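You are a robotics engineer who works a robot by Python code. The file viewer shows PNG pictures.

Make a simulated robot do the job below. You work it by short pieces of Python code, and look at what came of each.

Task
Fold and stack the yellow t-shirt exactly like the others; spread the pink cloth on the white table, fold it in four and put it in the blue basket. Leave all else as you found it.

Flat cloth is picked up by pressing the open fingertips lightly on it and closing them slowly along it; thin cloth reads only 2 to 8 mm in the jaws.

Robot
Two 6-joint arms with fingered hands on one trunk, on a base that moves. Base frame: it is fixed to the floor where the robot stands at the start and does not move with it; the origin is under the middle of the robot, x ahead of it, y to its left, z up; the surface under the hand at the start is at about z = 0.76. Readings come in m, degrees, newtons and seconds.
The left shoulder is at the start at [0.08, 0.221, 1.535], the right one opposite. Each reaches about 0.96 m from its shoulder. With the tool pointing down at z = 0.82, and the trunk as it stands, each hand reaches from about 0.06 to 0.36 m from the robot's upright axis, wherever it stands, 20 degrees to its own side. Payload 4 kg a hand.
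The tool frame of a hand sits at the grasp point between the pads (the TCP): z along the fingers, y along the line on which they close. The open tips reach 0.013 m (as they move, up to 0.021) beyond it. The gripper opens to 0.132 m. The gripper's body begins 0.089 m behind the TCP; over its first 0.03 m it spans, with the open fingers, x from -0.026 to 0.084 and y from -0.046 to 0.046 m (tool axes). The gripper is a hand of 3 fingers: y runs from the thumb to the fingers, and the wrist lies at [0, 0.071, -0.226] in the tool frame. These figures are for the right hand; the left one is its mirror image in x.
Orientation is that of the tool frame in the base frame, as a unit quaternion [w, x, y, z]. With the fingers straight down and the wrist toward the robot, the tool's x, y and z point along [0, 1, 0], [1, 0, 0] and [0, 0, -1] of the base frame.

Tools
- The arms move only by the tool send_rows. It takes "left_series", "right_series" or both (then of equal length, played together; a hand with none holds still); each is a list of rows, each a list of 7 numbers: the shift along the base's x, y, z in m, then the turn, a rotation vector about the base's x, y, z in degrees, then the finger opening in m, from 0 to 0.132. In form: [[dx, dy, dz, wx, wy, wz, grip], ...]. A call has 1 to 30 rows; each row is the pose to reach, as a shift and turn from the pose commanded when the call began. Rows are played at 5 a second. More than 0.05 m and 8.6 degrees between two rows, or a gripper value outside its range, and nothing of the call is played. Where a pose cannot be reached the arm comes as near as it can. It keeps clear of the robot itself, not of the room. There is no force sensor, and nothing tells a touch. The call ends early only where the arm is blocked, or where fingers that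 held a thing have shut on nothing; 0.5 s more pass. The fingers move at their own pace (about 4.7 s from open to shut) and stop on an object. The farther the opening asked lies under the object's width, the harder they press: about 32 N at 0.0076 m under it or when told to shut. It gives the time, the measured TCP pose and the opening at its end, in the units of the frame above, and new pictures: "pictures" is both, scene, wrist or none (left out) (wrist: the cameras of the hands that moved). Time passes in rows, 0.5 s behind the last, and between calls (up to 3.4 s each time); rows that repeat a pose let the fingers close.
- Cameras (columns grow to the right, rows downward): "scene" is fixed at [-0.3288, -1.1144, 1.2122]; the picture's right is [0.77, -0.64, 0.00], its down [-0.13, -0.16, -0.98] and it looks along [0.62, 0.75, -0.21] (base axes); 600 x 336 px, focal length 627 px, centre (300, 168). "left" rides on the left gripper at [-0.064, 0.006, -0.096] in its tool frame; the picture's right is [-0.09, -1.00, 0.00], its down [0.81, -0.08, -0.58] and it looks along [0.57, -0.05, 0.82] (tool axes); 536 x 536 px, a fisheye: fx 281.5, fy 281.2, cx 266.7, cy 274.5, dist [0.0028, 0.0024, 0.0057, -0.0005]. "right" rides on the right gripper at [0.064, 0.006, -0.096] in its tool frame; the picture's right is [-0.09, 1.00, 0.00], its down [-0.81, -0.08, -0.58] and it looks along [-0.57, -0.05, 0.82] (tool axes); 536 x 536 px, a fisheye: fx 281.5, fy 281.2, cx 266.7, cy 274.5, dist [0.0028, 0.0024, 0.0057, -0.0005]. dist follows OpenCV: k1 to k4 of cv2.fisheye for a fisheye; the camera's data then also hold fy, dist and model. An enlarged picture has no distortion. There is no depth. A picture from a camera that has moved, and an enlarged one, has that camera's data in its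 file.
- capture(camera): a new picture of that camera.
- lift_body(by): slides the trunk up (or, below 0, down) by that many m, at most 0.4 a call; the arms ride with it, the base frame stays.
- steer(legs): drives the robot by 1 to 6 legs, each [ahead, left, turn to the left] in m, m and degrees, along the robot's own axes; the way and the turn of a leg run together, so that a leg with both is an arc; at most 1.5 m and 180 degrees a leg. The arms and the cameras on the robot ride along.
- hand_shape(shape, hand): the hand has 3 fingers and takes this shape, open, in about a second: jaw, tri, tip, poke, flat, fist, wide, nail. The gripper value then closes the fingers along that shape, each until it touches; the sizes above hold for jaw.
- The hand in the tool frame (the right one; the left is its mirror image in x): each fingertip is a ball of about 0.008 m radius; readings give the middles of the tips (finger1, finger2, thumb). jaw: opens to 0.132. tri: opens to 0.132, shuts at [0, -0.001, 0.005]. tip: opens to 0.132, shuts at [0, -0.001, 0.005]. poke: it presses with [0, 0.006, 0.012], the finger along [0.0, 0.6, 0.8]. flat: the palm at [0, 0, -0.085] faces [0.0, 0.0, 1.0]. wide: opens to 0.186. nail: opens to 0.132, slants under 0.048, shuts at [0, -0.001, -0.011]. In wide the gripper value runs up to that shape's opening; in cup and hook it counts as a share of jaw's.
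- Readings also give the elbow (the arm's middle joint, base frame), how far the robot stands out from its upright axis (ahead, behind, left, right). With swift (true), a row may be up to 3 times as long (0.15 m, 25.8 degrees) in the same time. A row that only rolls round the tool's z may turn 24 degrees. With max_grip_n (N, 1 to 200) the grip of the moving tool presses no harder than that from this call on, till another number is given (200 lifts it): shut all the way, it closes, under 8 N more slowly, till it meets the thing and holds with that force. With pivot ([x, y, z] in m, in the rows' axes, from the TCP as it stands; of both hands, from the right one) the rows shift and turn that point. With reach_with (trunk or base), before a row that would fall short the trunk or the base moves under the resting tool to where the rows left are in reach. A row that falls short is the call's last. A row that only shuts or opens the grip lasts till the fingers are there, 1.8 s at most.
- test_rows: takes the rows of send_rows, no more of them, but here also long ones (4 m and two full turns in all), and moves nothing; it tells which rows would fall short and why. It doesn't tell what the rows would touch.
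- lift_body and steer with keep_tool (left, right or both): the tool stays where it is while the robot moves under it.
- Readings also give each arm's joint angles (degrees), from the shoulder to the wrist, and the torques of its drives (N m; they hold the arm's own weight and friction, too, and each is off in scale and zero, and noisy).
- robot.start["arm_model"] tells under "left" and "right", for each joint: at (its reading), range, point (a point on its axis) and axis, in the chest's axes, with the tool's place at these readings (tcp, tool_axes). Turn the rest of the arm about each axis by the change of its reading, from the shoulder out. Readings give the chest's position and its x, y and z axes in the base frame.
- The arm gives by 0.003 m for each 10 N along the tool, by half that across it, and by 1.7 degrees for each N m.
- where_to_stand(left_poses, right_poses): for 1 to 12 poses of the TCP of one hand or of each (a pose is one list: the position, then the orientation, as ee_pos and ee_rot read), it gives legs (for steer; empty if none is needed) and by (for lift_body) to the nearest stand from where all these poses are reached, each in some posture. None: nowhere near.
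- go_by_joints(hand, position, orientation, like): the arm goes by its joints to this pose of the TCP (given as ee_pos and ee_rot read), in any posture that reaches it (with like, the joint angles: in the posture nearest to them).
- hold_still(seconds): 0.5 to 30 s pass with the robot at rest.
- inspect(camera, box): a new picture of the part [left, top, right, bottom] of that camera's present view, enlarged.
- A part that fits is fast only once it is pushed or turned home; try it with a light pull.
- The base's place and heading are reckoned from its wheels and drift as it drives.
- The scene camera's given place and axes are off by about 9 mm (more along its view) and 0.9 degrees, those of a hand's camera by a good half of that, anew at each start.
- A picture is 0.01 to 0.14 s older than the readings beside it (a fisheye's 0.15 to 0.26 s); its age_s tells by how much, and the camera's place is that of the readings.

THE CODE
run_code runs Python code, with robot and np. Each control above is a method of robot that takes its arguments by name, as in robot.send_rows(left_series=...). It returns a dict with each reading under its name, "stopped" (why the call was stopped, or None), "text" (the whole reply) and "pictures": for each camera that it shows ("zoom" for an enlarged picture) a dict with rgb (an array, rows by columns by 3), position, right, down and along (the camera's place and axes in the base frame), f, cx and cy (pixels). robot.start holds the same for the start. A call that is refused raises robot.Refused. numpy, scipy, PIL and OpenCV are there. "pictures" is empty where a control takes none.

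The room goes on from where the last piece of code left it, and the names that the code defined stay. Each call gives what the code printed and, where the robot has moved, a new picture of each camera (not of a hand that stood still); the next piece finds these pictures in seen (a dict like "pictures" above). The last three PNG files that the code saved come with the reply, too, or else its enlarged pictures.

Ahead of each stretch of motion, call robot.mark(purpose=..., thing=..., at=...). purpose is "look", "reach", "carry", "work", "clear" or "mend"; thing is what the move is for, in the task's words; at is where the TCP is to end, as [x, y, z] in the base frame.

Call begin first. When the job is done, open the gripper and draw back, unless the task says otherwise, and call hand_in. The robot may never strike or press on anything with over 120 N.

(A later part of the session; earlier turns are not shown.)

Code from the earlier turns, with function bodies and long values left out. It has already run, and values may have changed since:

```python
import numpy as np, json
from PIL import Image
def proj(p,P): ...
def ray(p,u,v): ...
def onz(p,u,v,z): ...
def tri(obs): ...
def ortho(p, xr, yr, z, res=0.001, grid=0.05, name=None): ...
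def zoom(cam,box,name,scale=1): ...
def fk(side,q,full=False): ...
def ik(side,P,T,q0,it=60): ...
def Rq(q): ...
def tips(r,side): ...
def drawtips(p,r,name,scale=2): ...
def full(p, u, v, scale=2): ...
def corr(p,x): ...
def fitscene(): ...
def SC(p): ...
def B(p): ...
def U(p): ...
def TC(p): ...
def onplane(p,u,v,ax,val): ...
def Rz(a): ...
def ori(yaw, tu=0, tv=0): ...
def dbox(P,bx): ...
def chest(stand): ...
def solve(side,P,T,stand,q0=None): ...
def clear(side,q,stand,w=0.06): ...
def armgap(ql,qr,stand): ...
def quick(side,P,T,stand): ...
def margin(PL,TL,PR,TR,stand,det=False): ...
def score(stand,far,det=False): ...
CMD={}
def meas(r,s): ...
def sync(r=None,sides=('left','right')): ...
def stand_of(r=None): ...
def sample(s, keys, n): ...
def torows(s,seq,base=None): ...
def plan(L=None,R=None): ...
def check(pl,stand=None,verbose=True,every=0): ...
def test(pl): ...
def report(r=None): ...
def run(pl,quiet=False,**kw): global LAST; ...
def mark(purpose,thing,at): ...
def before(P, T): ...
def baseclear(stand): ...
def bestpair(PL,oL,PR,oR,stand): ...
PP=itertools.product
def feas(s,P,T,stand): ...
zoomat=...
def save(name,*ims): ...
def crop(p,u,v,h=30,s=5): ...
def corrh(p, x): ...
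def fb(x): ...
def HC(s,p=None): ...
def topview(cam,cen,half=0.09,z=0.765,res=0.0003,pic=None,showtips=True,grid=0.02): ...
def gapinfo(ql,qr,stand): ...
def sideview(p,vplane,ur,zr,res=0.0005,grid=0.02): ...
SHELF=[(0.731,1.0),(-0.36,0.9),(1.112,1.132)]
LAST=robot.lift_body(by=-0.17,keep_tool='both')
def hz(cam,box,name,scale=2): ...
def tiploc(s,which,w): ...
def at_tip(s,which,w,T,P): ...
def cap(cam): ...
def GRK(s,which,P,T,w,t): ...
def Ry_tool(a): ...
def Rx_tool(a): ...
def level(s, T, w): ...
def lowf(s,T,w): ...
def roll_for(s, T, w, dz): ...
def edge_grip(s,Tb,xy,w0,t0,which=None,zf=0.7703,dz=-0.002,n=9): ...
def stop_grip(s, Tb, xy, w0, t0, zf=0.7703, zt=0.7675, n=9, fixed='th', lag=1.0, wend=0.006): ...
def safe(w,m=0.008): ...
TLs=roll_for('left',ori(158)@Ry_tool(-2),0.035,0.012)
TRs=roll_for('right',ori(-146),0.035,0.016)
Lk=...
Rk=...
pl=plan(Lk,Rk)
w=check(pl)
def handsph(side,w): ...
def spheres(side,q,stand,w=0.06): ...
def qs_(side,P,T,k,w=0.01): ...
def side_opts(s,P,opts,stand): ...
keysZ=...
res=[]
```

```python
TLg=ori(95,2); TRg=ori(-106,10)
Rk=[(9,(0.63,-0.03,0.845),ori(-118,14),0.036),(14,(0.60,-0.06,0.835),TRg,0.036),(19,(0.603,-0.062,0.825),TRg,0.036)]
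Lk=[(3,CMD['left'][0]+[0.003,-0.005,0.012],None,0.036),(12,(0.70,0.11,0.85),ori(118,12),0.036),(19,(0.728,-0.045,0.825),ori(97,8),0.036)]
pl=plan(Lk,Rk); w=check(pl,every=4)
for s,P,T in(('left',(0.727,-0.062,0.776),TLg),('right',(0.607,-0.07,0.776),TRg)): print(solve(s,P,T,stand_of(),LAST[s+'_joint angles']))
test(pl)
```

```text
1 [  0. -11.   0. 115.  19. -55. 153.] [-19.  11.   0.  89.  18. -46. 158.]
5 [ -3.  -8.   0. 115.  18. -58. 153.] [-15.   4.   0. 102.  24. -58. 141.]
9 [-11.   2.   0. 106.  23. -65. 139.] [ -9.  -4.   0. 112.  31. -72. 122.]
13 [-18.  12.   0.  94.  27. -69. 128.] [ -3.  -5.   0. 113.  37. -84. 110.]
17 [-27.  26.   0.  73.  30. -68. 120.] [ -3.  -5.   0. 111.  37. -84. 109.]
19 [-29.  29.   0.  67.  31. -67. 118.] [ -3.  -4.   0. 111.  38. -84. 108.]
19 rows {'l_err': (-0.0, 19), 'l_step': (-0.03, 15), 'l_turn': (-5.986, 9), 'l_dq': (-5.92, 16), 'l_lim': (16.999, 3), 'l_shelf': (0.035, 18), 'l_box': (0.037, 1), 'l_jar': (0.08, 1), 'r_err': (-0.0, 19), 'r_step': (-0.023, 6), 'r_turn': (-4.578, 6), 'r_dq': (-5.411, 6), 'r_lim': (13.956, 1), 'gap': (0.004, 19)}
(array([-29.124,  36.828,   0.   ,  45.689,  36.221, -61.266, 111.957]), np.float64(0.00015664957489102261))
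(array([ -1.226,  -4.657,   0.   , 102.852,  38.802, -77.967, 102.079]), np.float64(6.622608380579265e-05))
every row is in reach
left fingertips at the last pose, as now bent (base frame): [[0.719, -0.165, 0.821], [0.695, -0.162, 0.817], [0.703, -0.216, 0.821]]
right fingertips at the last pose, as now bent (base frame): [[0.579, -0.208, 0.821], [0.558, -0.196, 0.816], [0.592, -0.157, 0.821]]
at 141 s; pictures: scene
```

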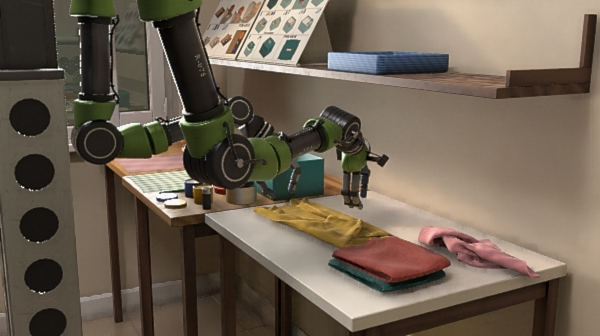

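```python
Lk=[(3,CMD['left'][0]+[0.003,-0.005,0.012],None,0.036),(12,(0.70,0.11,0.85),ori(118,12),0.036),(19,(0.729,-0.045,0.82),ori(97,3),0.036)]
Rk=[(9,(0.63,-0.03,0.845),ori(-118,14),0.036),(14,(0.60,-0.055,0.835),TRg,0.036),(19,(0.601,-0.055,0.82),TRg,0.036)]
pl=plan(Lk,Rk); w=check(pl)
mark('reach','yellow t-shirt',(0.727,-0.058,0.777))
if safe(w):
    r=run(pl); pa=zoomat((0.66,-0.05,0.8),70,'z0.png')
    save('o1.png',topview('left',(0.68,-0.04),half=0.11,res=0.00036,z=0.768,pic=cap('left')),topview('right',(0.62,-0.04),half=0.11,res=0.00036,z=0.768,pic=cap('right')))
```

```text
19 rows {'l_err': (-0.0, 19), 'l_step': (-0.031, 15), 'l_turn': (-5.994, 9), 'l_dq': (-7.131, 16), 'l_lim': (16.999, 3), 'l_shelf': (0.028, 18), 'l_box': (0.037, 1), 'l_jar': (0.08, 1), 'r_err': (-0.0, 19), 'r_step': (-0.023, 6), 'r_turn': (-4.578, 6), 'r_dq': (-5.423, 6), 'r_lim': (13.97, 1), 'gap': (0.01, 19)}
left pos [0.7287, -0.046, 0.8194] off [-0.3 -1.  -0.6] mm 0.7 deg grip 0.035 tipz [0.8151, 0.8139, 0.8147] q [-28.6, 32.6, 0.0, 60.8, 32.2, -68.2, 119.6] tau [0.67, 19.93, -0.83, 7.27, 0.19, 0.26, -0.06]
right pos [0.6008, -0.055, 0.8195] off [-0.2 -0.  -0.5] mm 0.2 deg grip 0.0333 tipz [0.815, 0.8103, 0.8156] q [-3.1, -5.0, 0.0, 110.9, 37.3, -82.7, 108.4] tau [-0.78, 6.84, 0.62, 7.5, 0.33, 0.44, 0.13]
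t 145.5 stopped None stand [ 0.118  0.078 -0.3    1.359]
at 146 s; pictures: scene, right, left, z0.png, o1.png
```

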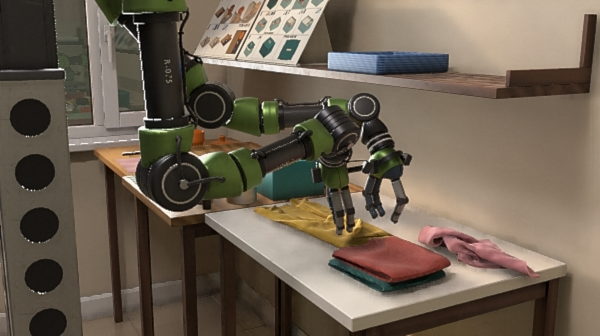

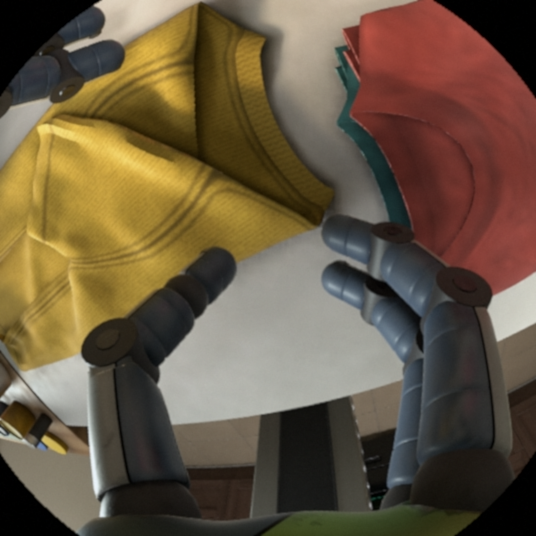

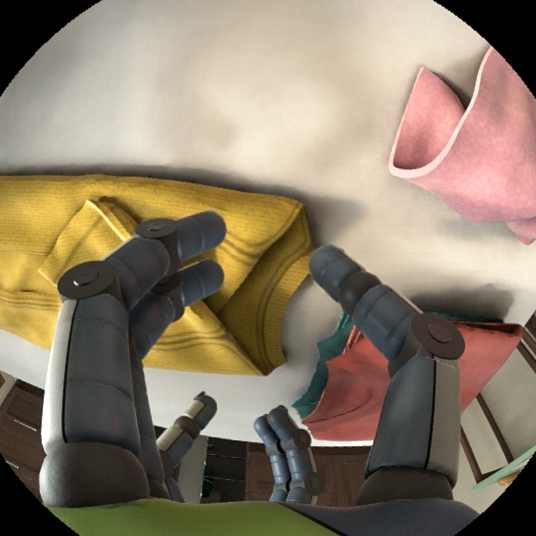

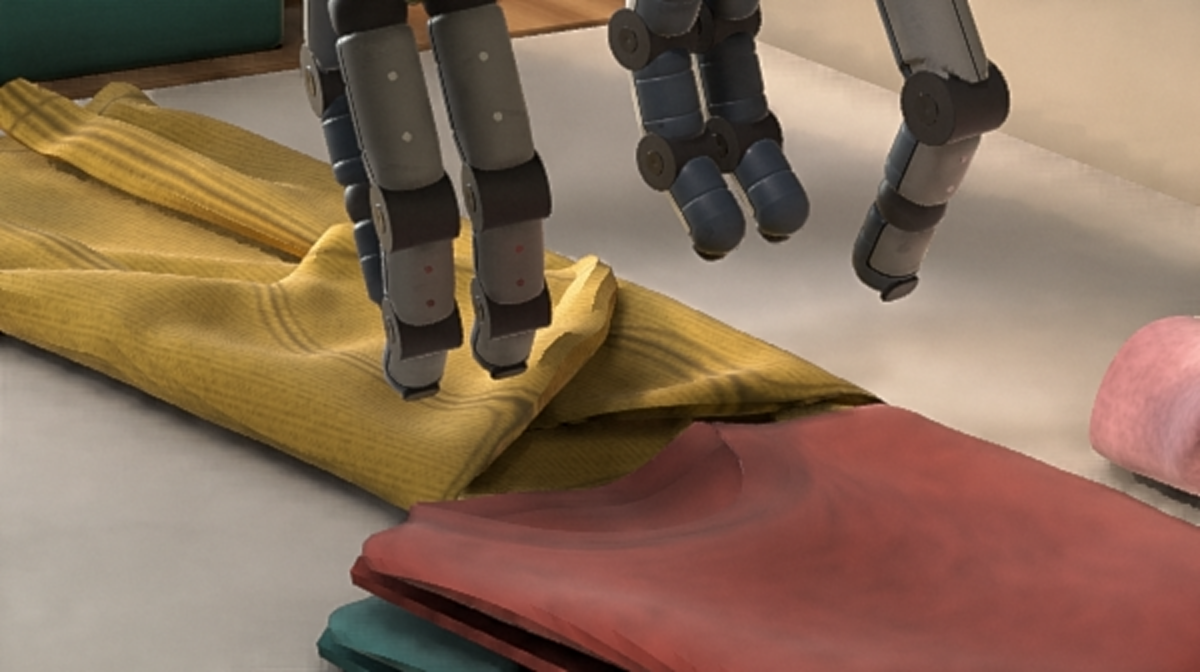

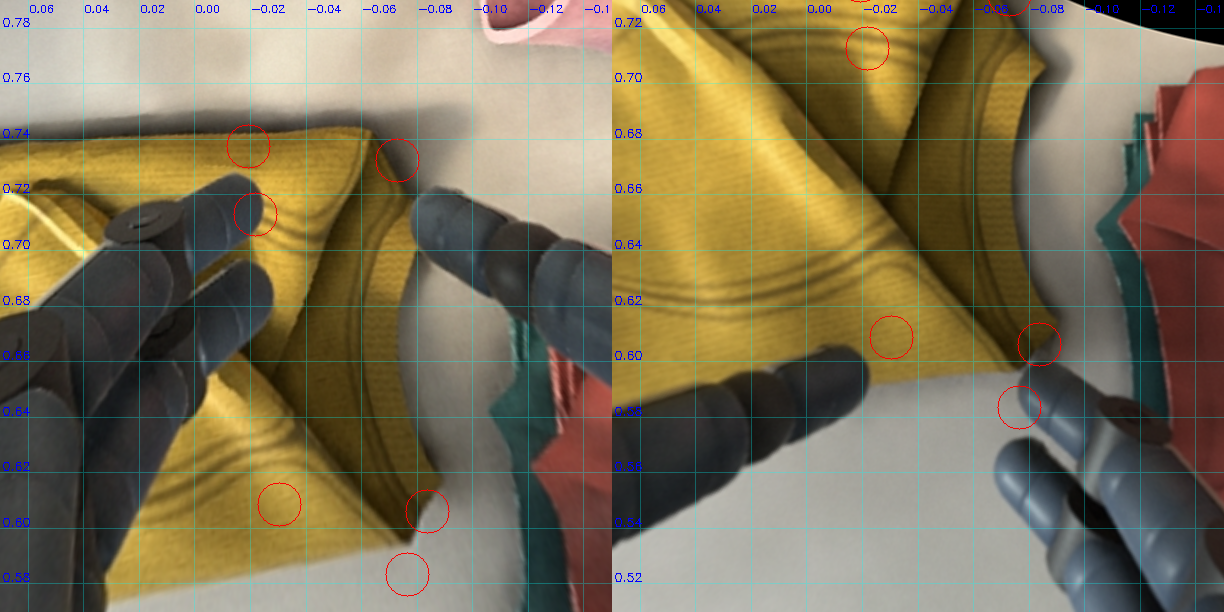

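```python
Lk=stop_grip('left',ori(98,-1),(0.726,-0.038),0.034,7,zf=0.7735,zt=0.7675,fixed='f')
Rk=stop_grip('right',ori(-112,8),(0.614,-0.049),0.034,7,zf=0.7675,zt=0.7735)
pl=plan(Lk,Rk); w=check(pl,every=5); test(pl)
```

```text
left open [[0.7379, -0.0363, 0.7735], [0.7141, -0.0397, 0.7739], [0.7329, -0.0882, 0.7675]] shut [[0.7379, -0.0363, 0.7735], [0.7141, -0.0397, 0.7739], [0.729, -0.06, 0.7675]]
right open [[0.6064, -0.1008, 0.7706], [0.5843, -0.0918, 0.7675], [0.614, -0.049, 0.7735]] shut [[0.617, -0.0746, 0.7706], [0.595, -0.0656, 0.7675], [0.614, -0.049, 0.7735]]
1 [-28.  34.   0.  58.  32. -68. 119.] [ -3.  -5.   0. 110.  37. -82. 109.]
6 [-31.  46.   0.  30.  29. -59. 118.] [ -1.  -5.   0. 104.  39. -76. 108.]
11 [-31.  47.   0.  28.  27. -59. 119.] [ -1.  -5.   0. 103.  40. -75. 107.]
16 [-33.  53.   0.  18.  20. -58. 123.] [  0.  -5.   0. 102.  44. -74. 105.]
18 [-33.  53.   0.  18.  20. -58. 123.] [  0.  -5.   0. 102.  44. -74. 105.]
18 rows {'l_err': (-0.007, 18), 'l_step': (-0.013, 3), 'l_turn': (-3.241, 3), 'l_dq': (-9.167, 3), 'l_lim': (13.761, 15), 'l_shelf': (0.029, 1), 'r_err': (-0.0, 18), 'r_step': (-0.012, 3), 'r_turn': (-2.164, 3), 'r_dq': (-1.778, 3), 'r_lim': (33.374, 1), 'gap': (0.005, 16)}
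every row is in reach
left fingertips at the last pose, as now bent (base frame): [[0.717, -0.169, 0.777], [0.693, -0.166, 0.778], [0.702, -0.218, 0.762]]
right fingertips at the last pose, as now bent (base frame): [[0.582, -0.207, 0.768], [0.563, -0.194, 0.764], [0.6, -0.157, 0.775]]
at 146 s; pictures: scene
```

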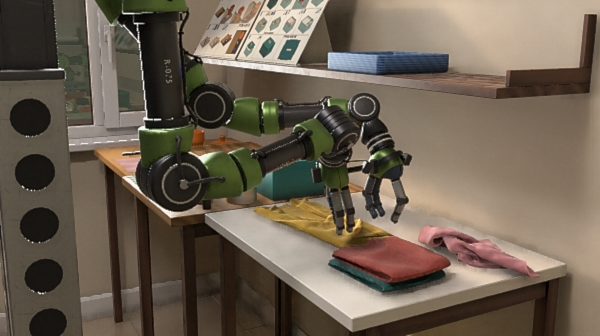

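```python
Lk=stop_grip('left',ori(100,1),(0.726,-0.038),0.034,7,zf=0.7724,zt=0.7676,fixed='f',wend=0.008)
Rk=stop_grip('right',ori(-112,9),(0.614,-0.049),0.034,7,zf=0.7675,zt=0.773,wend=0.008)
pl=plan(Lk,Rk); w=check(pl,every=5)
if safe(w):
    r=run(pl); print(r['left_fingertips'],r['right_fingertips']); pa=zoomat((0.66,-0.05,0.8),60,'z0.png')
    b=hz('left',[170,170,350,350],'z2.png',1); a=hz('right',[190,170,370,350],'z1.png',1)
```

```text
left open [[0.7378, -0.0359, 0.7728], [0.7142, -0.0401, 0.7724], [0.7349, -0.088, 0.7676]] shut [[0.7378, -0.0359, 0.7728], [0.7142, -0.0401, 0.7724], [0.7303, -0.0621, 0.7676]]
right open [[0.6062, -0.1008, 0.771], [0.5843, -0.0918, 0.7675], [0.614, -0.049, 0.773]] shut [[0.6161, -0.0766, 0.771], [0.5942, -0.0676, 0.7675], [0.614, -0.049, 0.773]]
1 [-28.  34.   0.  58.  32. -68. 119.] [ -3.  -5.   0. 110.  37. -82. 109.]
6 [-31.  42.   0.  37.  28. -59. 121.] [ -1.  -6.   0. 104.  37. -75. 108.]
11 [-31.  43.   0.  36.  26. -59. 122.] [ -2.  -5.   0. 103.  38. -74. 108.]
16 [-32.  46.   0.  30.  22. -59. 124.] [ -1.  -5.   0. 103.  41. -73. 106.]
18 [-32.  46.   0.  30.  22. -59. 124.] [ -1.  -5.   0. 103.  41. -73. 106.]
18 rows {'l_err': (-0.0, 18), 'l_step': (-0.013, 3), 'l_turn': (-2.774, 2), 'l_dq': (-7.03, 3), 'l_lim': (27.862, 18), 'l_shelf': (0.03, 1), 'r_err': (-0.0, 18), 'r_step': (-0.013, 3), 'r_turn': (-2.097, 3), 'r_dq': (-1.891, 3), 'r_lim': (33.487, 1), 'gap': (0.005, 14)}
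left pos [0.7286, -0.0522, 0.7751] off [ 0.4 -1.6  0.5] mm 0.2 deg grip 0.0036 tipz [0.7741, 0.774, 0.7775] q [-32.9, 46.8, 0.0, 29.6, 21.1, -58.8, 124.6] tau [0.65, 20.21, -0.99, 5.36, -0.25, 0.18, 0.02]
right pos [0.6089, -0.0612, 0.7758] off [0.3 0.1 0.3] mm 0.1 deg grip 0.0036 tipz [0.7756, 0.7697, 0.7762] q [-0.7, -5.6, 0.0, 103.4, 40.8, -73.7, 106.1] tau [-0.92, 6.15, 0.59, 6.19, 0.25, 0.38, 0.11]
t 150.7 stopped None stand [ 0.118  0.078 -0.3    1.359]
[[-0.0117, 0.0026, 0.0019], [0.0118, 0.0042, 0.0019], [0.0002, 0.0001, -0.0025]] [[0.0122, 0.0021, 0.0018], [-0.0125, 0.0071, 0.0035], [-0.0012, -0.0023, -0.0003]]
at 151 s; pictures: scene, right, left, z0.png, z2.png, z1.png
```

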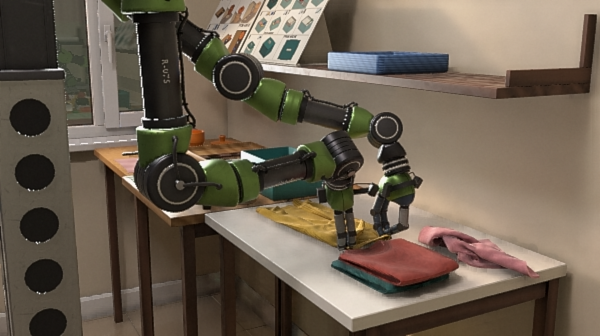

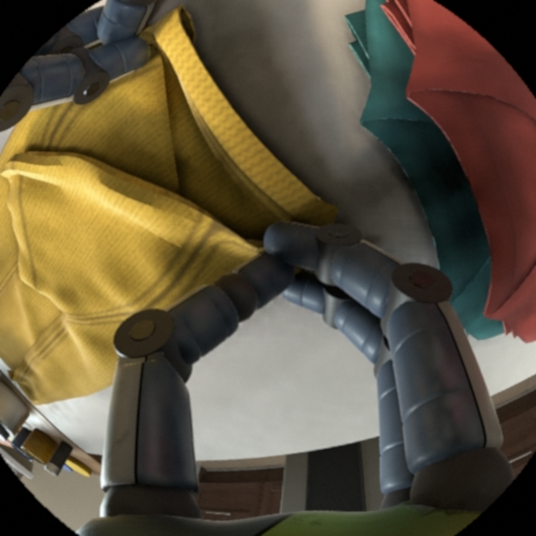

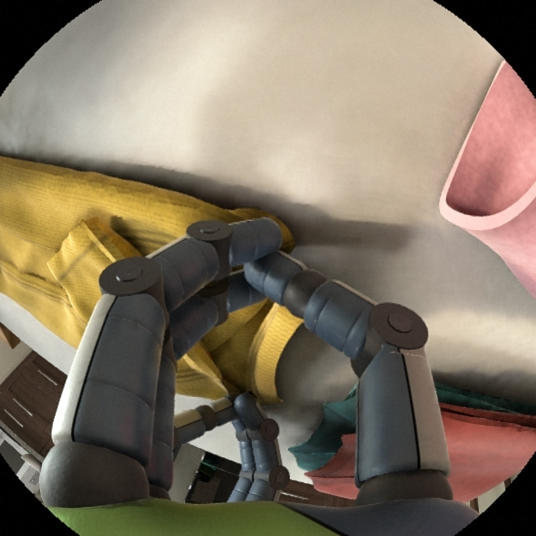

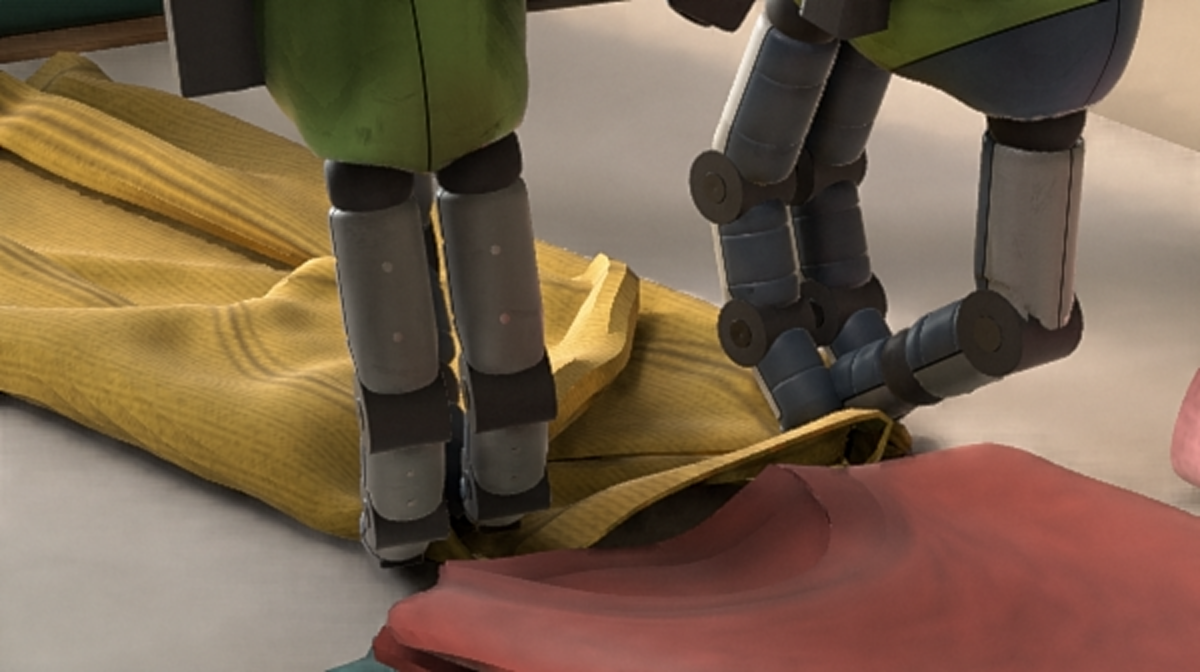

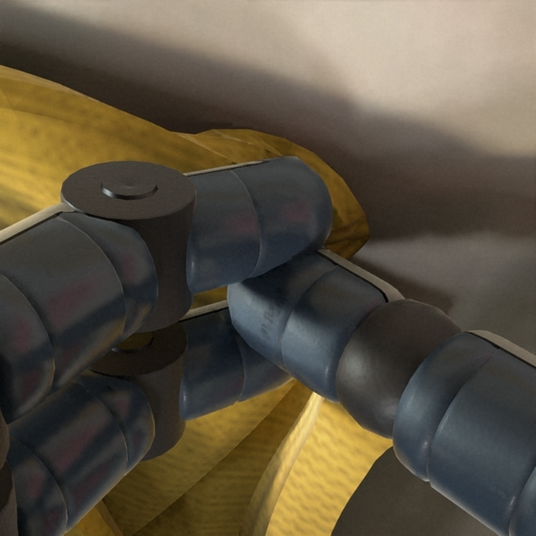

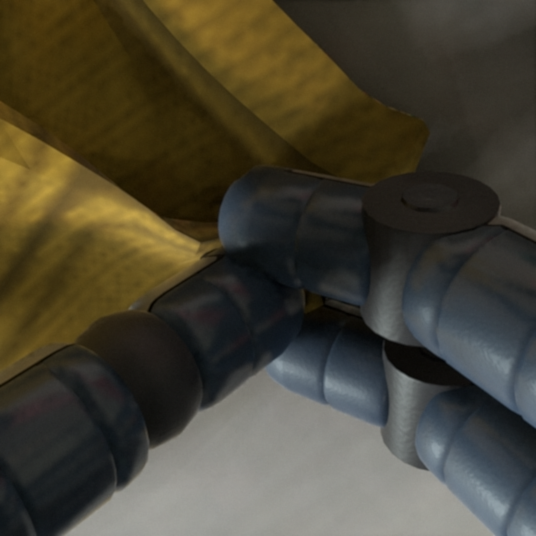

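```python
mark('mend','yellow t-shirt',(0.727,-0.045,0.82))
Lk=[(6,CMD['left'][0]+[0,0.004,0.04],ori(99,1),0)]; Rk=[(6,CMD['right'][0]+[0,0.004,0.04],ori(-112,9),0)]
pl=plan(Lk,Rk); w=check(pl)
if safe(w):
    r=run(pl); pa=zoomat((0.66,-0.10,0.8),80,'z0.png')
    save('o1.png',topview('left',(0.68,-0.04),half=0.11,res=0.00036,z=0.768,pic=cap('left')),topview('right',(0.62,-0.04),half=0.11,res=0.00036,z=0.768,pic=cap('right')))
```

```text
6 rows {'l_err': (-0.0, 6), 'l_step': (-0.01, 3), 'l_turn': (-3.381, 3), 'l_dq': (-7.056, 2), 'l_lim': (31.475, 1), 'l_shelf': (0.031, 6), 'r_err': (-0.0, 6), 'r_step': (-0.01, 3), 'r_turn': (-0.734, 3), 'r_dq': (-1.803, 3), 'r_lim': (36.189, 6), 'gap': (0.005, 1)}
left pos [0.7278, -0.0469, 0.8137] off [-0.4 -0.2 -0.9] mm 0.4 deg grip 0.0023 tipz [0.8118, 0.8122, 0.8157] q [-28.4, 33.8, 0.0, 58.0, 32.8, -67.5, 121.1] tau [0.37, 19.49, -0.93, 7.84, 0.11, 0.28, 0.07]
right pos [0.6089, -0.0568, 0.8149] off [ 0.3  0.5 -0.6] mm 0.4 deg grip 0.0 tipz [0.8132, 0.8083, 0.8153] q [-3.0, -4.3, 0.0, 109.4, 36.3, -79.3, 113.1] tau [-0.35, 7.01, 0.64, 7.63, 0.42, 0.38, 0.08]
t 152.5 stopped None stand [ 0.118  0.078 -0.3    1.359]
at 152 s; pictures: scene, right, left, z0.png, o1.png
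```

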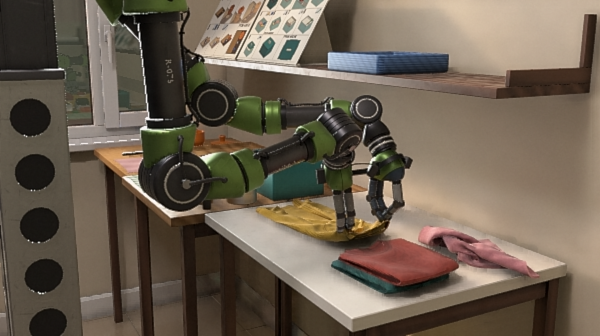

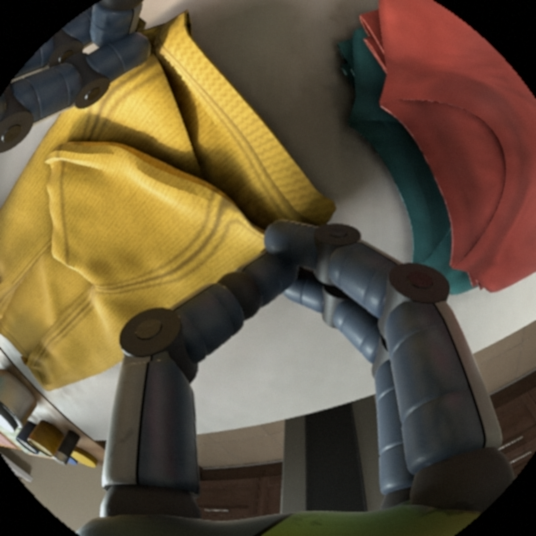

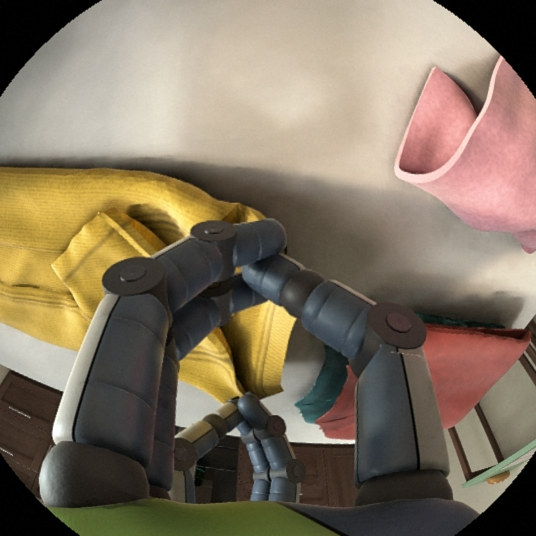

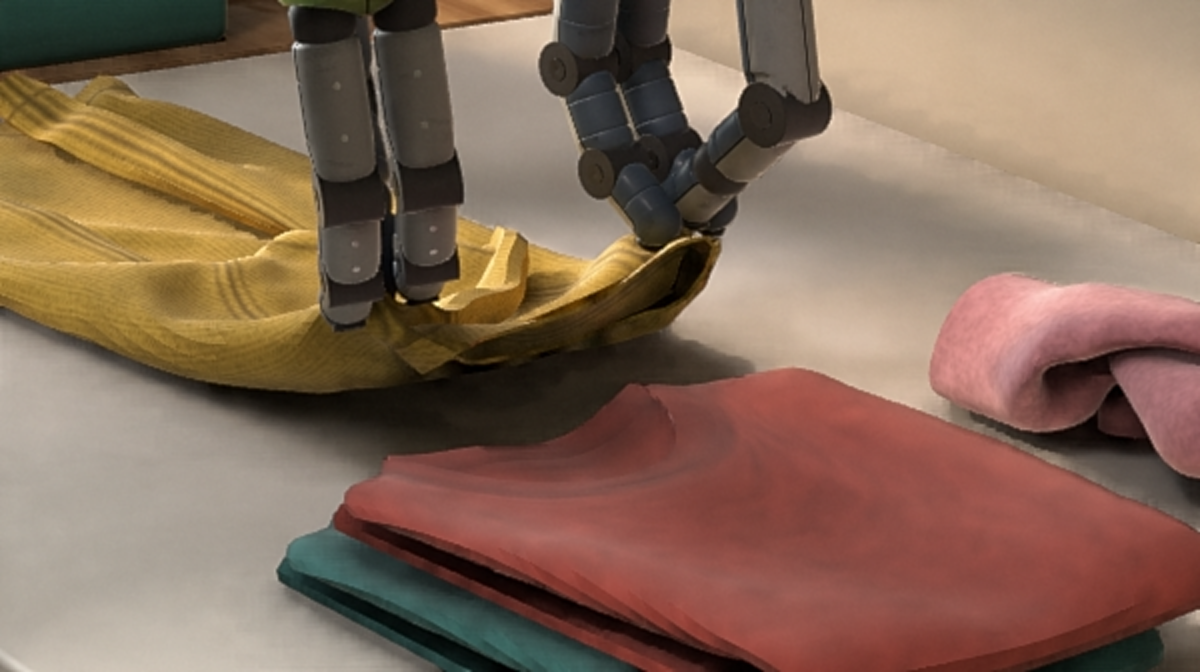

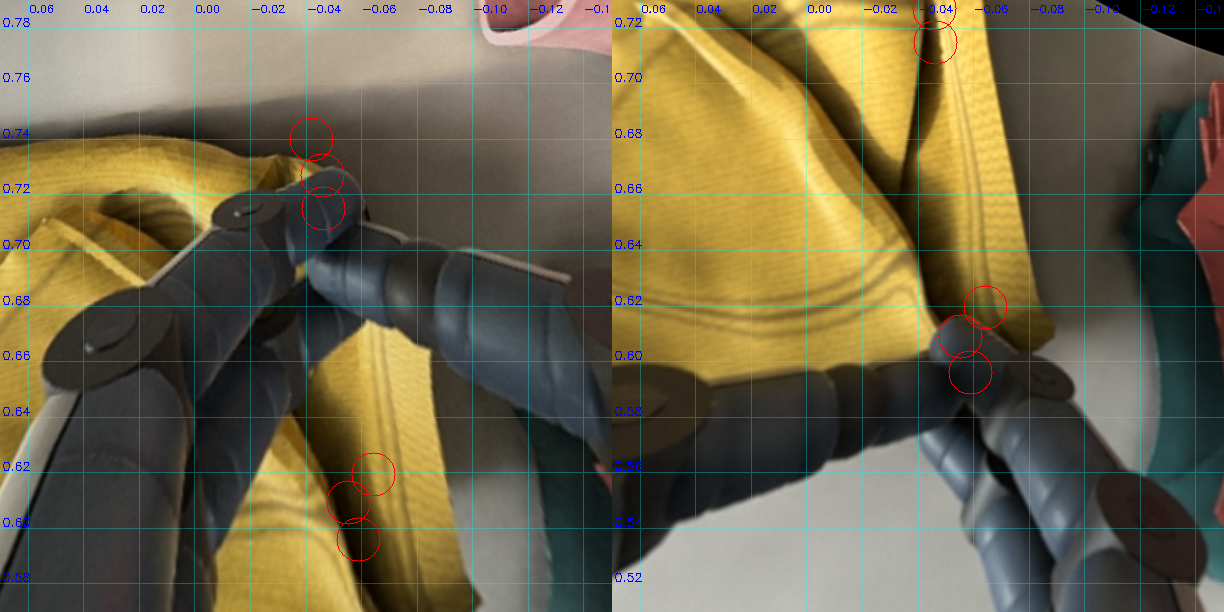

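```python
print(LAST['left_fingertips'],LAST['right_fingertips'])
pa=zoomat((0.665,-0.05,0.8),45,'z0.png')
a=hz('right',[90,0,230,110],'z1.png',1); b=hz('left',[190,340,300,450],'z2.png',1)
im=np.hstack([np.array(Image.open('z1.png')),np.array(Image.open('z2.png'))]); Image.fromarray(im).save('z1.png')
sb=TC(SC(robot.inspect(camera='scene',box=[322,220,472,304])['pictures']['zoom']))
save('z2.png',ortho(sb,(0.47,0.77),(-0.37,-0.05),0.793,res=0.0005,grid=0.02),ortho(HC('right'),(0.47,0.77),(-0.37,-0.05),0.793,res=0.0005,grid=0.02))
```

```text
[[-0.0126, 0.0026, 0.0021], [0.0128, 0.0024, 0.0013], [0.0007, 0.001, -0.002]] [[0.0121, 0.0035, 0.0032], [-0.0121, 0.0074, 0.0045], [-0.0004, -0.0013, -0.0004]]
at 152 s; pictures: z0.png, z1.png, z2.png
```

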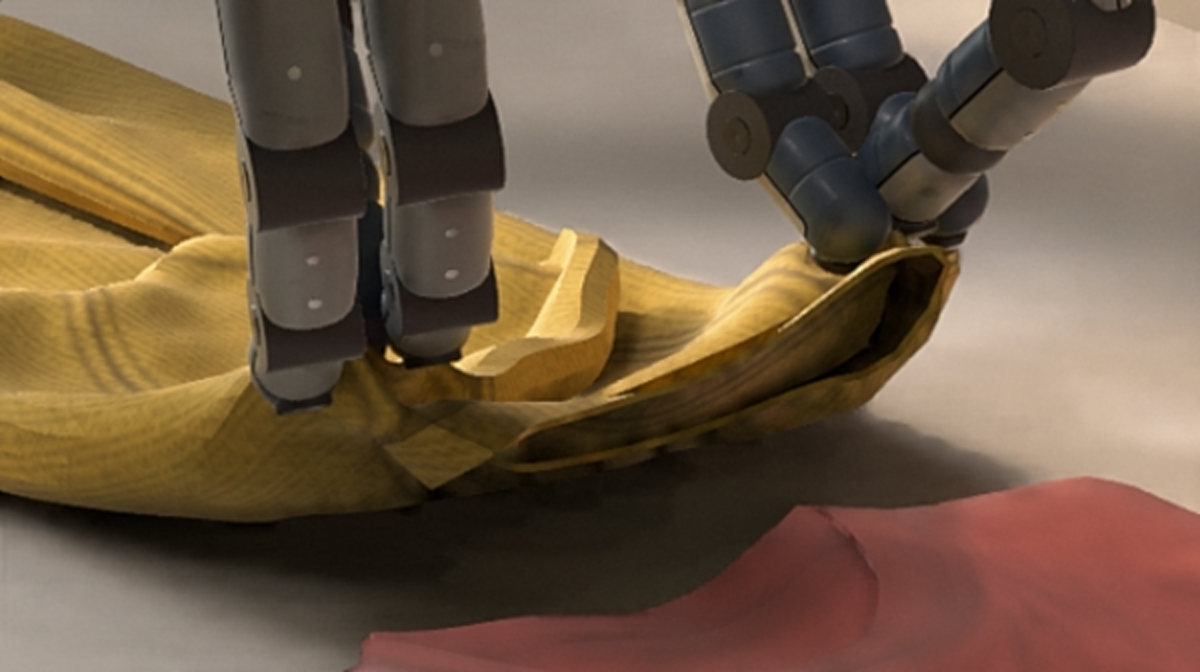

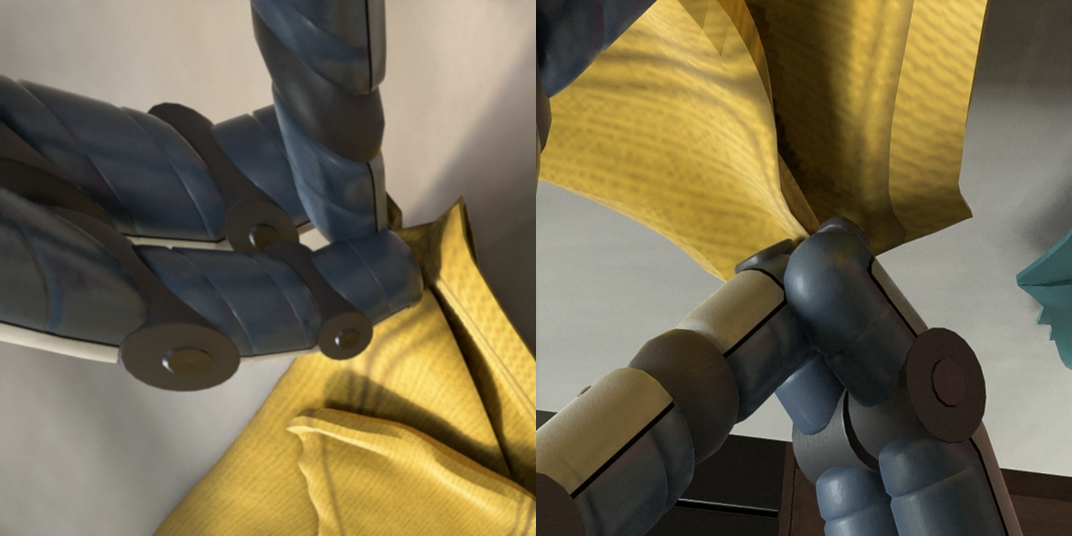

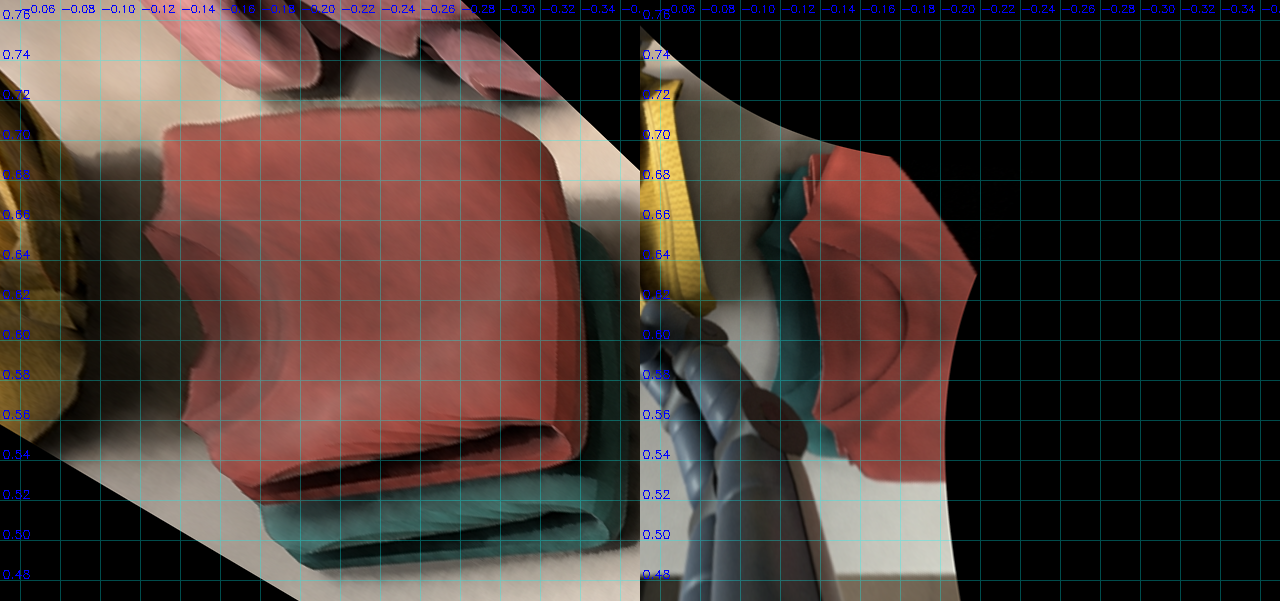

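```python
Lk=[(7,(0.70,-0.05,0.875),ori(98,16,-6),0),(12,(0.676,-0.062,0.935),ori(97,28,-12),0),(17,(0.672,-0.075,1.0),ori(97,30,-14),0)]
Rk=[(7,(0.582,-0.06,0.875),ori(-106,22,5),0),(12,(0.558,-0.073,0.935),ori(-100,30,10),0),(17,(0.554,-0.088,1.0),ori(-97,32,12),0)]
pl=plan(Lk,Rk); w=check(pl,every=4); test(pl)
```

```text
1 [-28.  33.   0.  59.  33. -68. 121.] [ -4.  -5.   0. 110.  36. -79. 113.]
5 [-29.  24.   0.  78.  31. -68. 121.] [ -1. -10.   0. 119.  41. -78. 106.]
9 [-32.  16.   0.  94.  30. -64. 120.] [  3. -16.   0. 128.  48. -80.  97.]
13 [-34.  13.   0. 104.  28. -62. 121.] [  9. -17.   0. 136.  55. -88.  93.]
17 [-35.  15.   0. 109.  27. -67. 124.] [ 13. -13.   0. 142.  59. -96.  96.]
17 rows {'l_err': (-0.0, 17), 'l_step': (-0.017, 14), 'l_turn': (-3.253, 9), 'l_dq': (-5.367, 4), 'l_lim': (37.995, 17), 'l_shelf': (0.028, 16), 'r_err': (-0.0, 17), 'r_step': (-0.018, 14), 'r_turn': (-2.844, 5), 'r_dq': (-2.832, 14), 'r_lim': (5.373, 17), 'gap': (0.01, 4)}
every row is in reach
left fingertips at the last pose, as now bent (base frame): [[0.655, -0.206, 1.003], [0.634, -0.205, 0.991], [0.643, -0.205, 1.001]]
right fingertips at the last pose, as now bent (base frame): [[0.537, -0.202, 1.003], [0.518, -0.197, 0.988], [0.526, -0.194, 1.0]]
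at 152 s; pictures: scene
```

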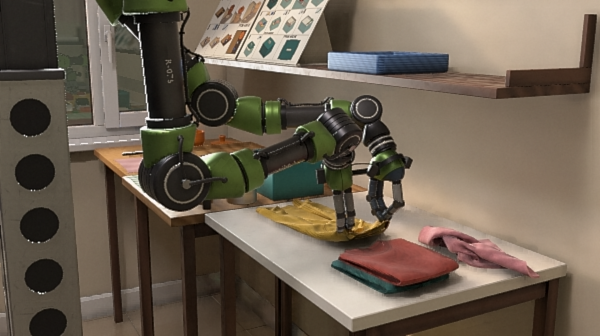

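```python
mark('carry','yellow t-shirt',(0.672,-0.075,1.19))
r=run(pl); pa=zoomat((0.62,-0.02,0.89),140,'z0.png')
```

```text
left pos [0.6718, -0.0752, 0.999] off [-0.2 -0.2 -1. ] mm 0.4 deg grip 0.0023 tipz [1.0021, 0.9914, 1.0001] q [-35.6, 15.5, 0.0, 108.9, 25.7, -66.6, 124.7] tau [0.13, 14.63, -0.9, 7.49, -0.08, 0.82, -0.06]
right pos [0.5548, -0.0878, 0.9995] off [ 0.8  0.2 -0.5] mm 0.2 deg grip 0.0 tipz [1.002, 0.9878, 1.0] q [14.1, -13.3, 0.0, 141.8, 59.3, -96.4, 96.0] tau [-0.92, 3.54, 0.68, 6.34, 0.53, 0.7, 0.02]
t 156.5 stopped None stand [ 0.118  0.078 -0.3    1.359]
at 157 s; pictures: scene, right, left, z0.png
```

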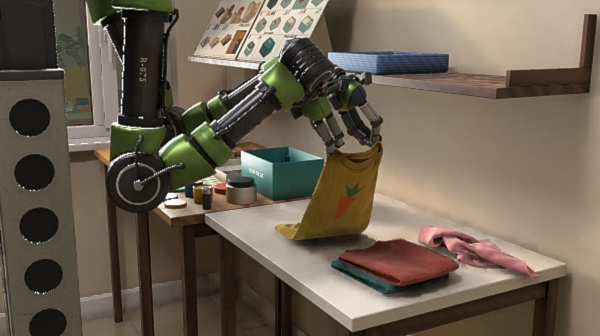

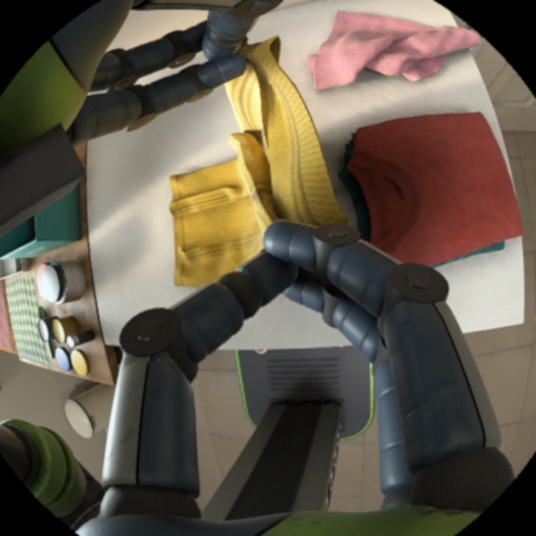

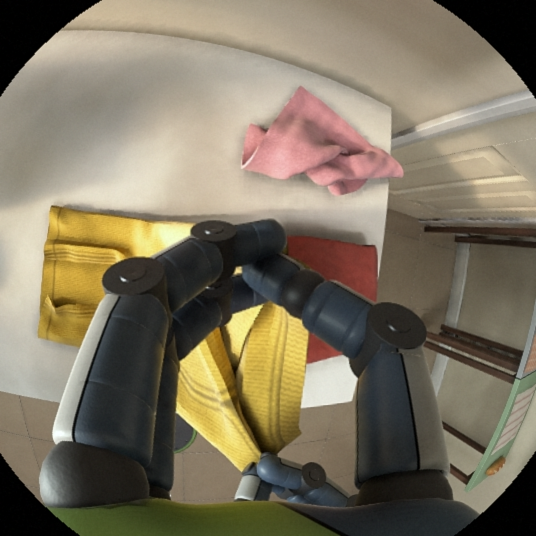

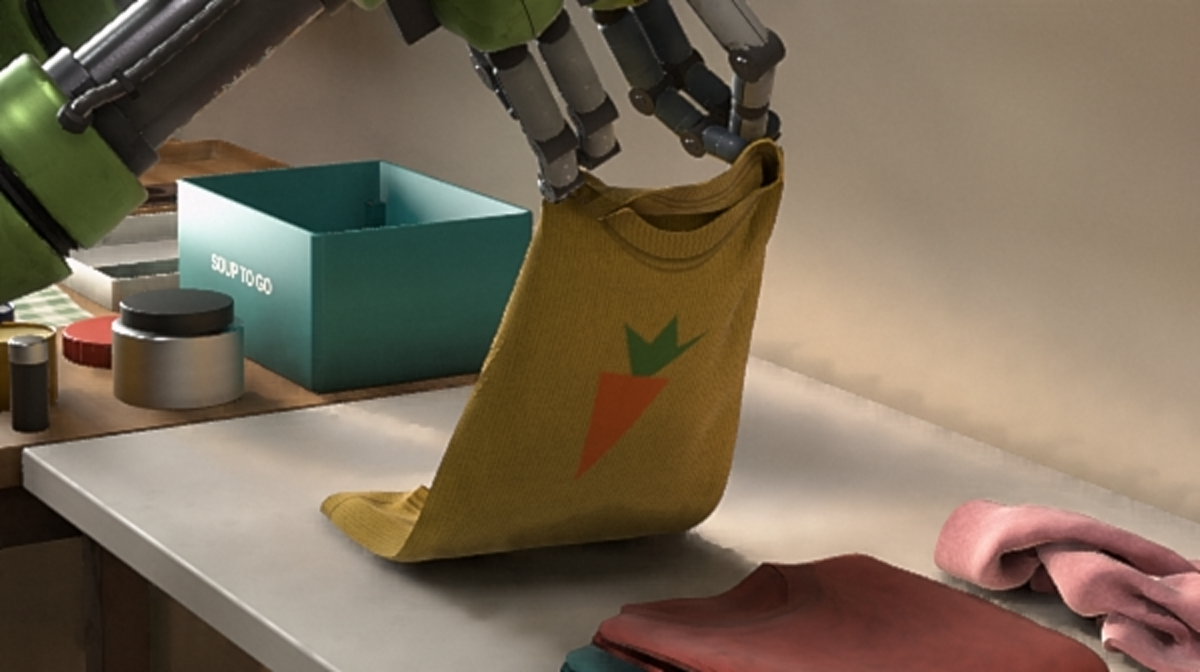

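```python
V6=dict(seen)
LAST=robot.lift_body(by=0.195); sync(); report()
pa=zoomat((0.61,-0.08,0.97),215,'z0.png')
p=zoomat((0.61,-0.07,0.85),75); save('o1.png',sideview(p,-0.075,(0.48,0.76),(0.76,0.94),res=0.0003))
```

```text
left pos [0.6711, -0.0755, 1.1931] off [0. 0. 0.] mm 0.0 deg grip 0.0023 tipz [1.1962, 1.1855, 1.1942] q [-35.7, 15.3, 0.0, 108.8, 25.7, -66.4, 124.7] tau [0.08, 14.74, -0.85, 7.13, -0.06, 0.82, -0.06]
right pos [0.5539, -0.088, 1.1941] off [0. 0. 0.] mm 0.0 deg grip 0.0 tipz [1.1966, 1.1824, 1.1946] q [14.2, -13.5, 0.0, 141.8, 59.3, -96.3, 95.9] tau [-1.08, 3.66, 0.6, 6.88, 0.47, 0.6, 0.08]
t 161.1 stopped None stand [ 0.118  0.078 -0.3    1.554]
at 162 s; pictures: scene, right, left, z0.png, o1.png
```

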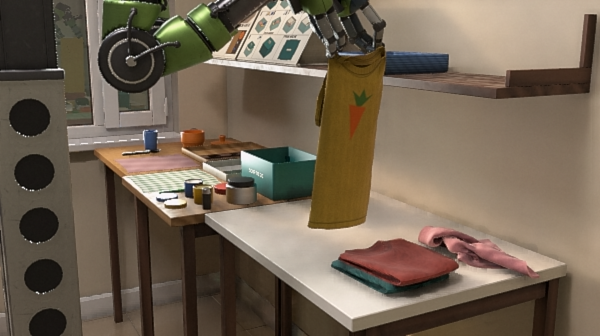

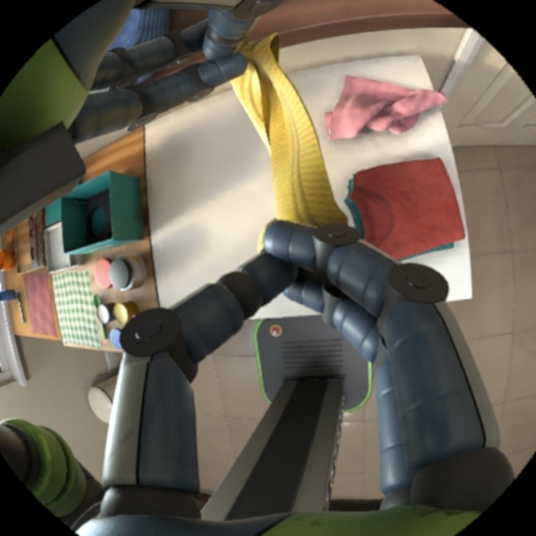

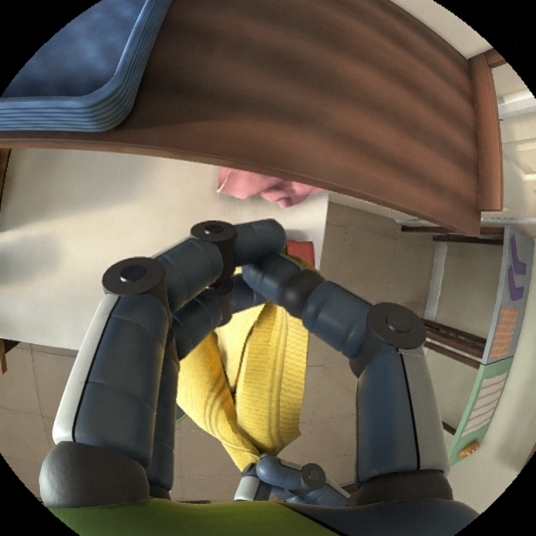

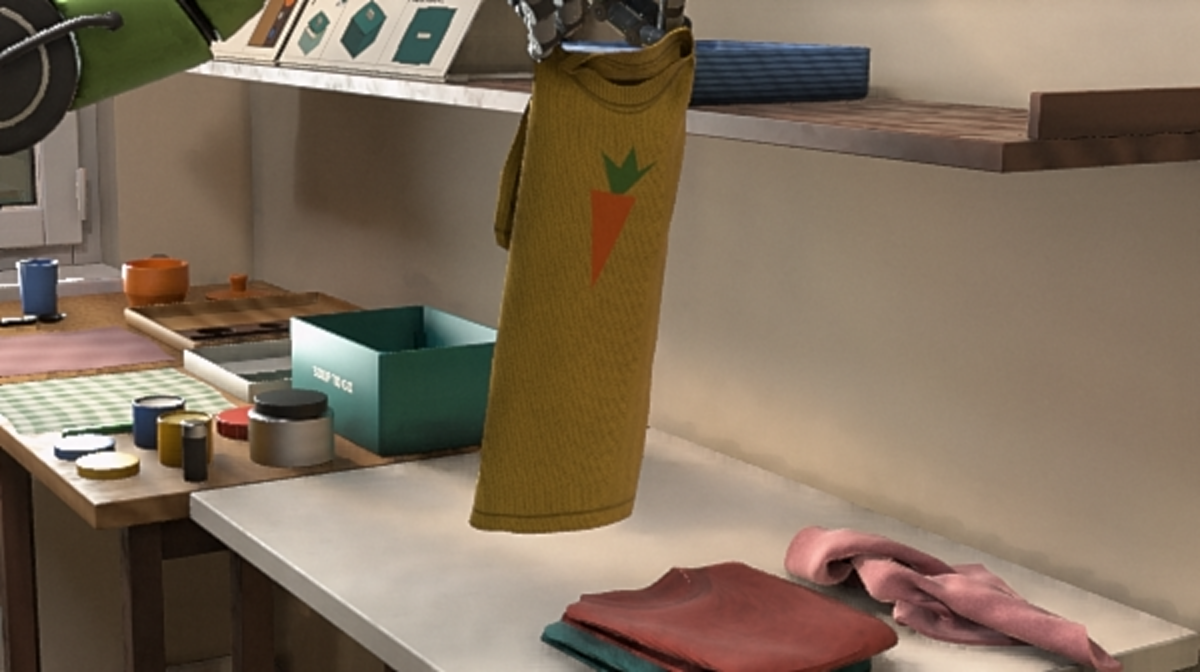

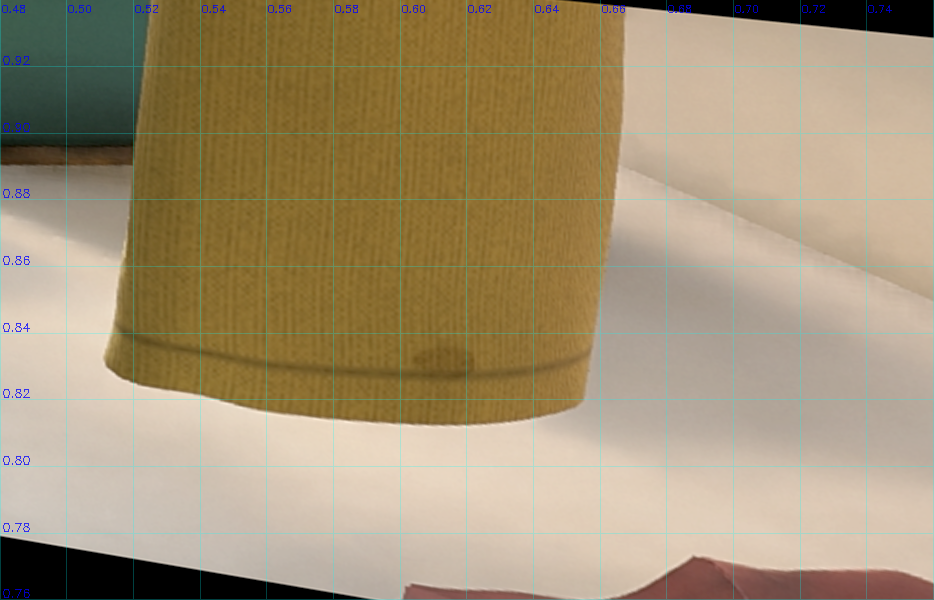

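```python
import inspect as _i
report()
ps=cap('scene'); pl_=cap('left'); pr_=cap('right')
from PIL import Image
Image.fromarray(ps['rgb']).resize((1200,672)).save('s.png')
Image.fromarray(np.hstack([pl_['rgb'],pr_['rgb']])).save('h.png')
```

```text
left pos [0.6711, -0.0755, 1.1931] off [0. 0. 0.] mm 0.0 deg grip 0.0023 tipz [1.1962, 1.1855, 1.1942] q [-35.7, 15.3, 0.0, 108.8, 25.7, -66.4, 124.7] tau [0.08, 14.74, -0.85, 7.13, -0.06, 0.82, -0.06]
right pos [0.5539, -0.088, 1.1941] off [0. 0. 0.] mm 0.0 deg grip 0.0 tipz [1.1966, 1.1824, 1.1946] q [14.2, -13.5, 0.0, 141.8, 59.3, -96.3, 95.9] tau [-1.08, 3.66, 0.6, 6.88, 0.47, 0.6, 0.08]
t 161.1 stopped None stand [ 0.118  0.078 -0.3    1.554]
at 163 s; pictures: s.png, h.png
```

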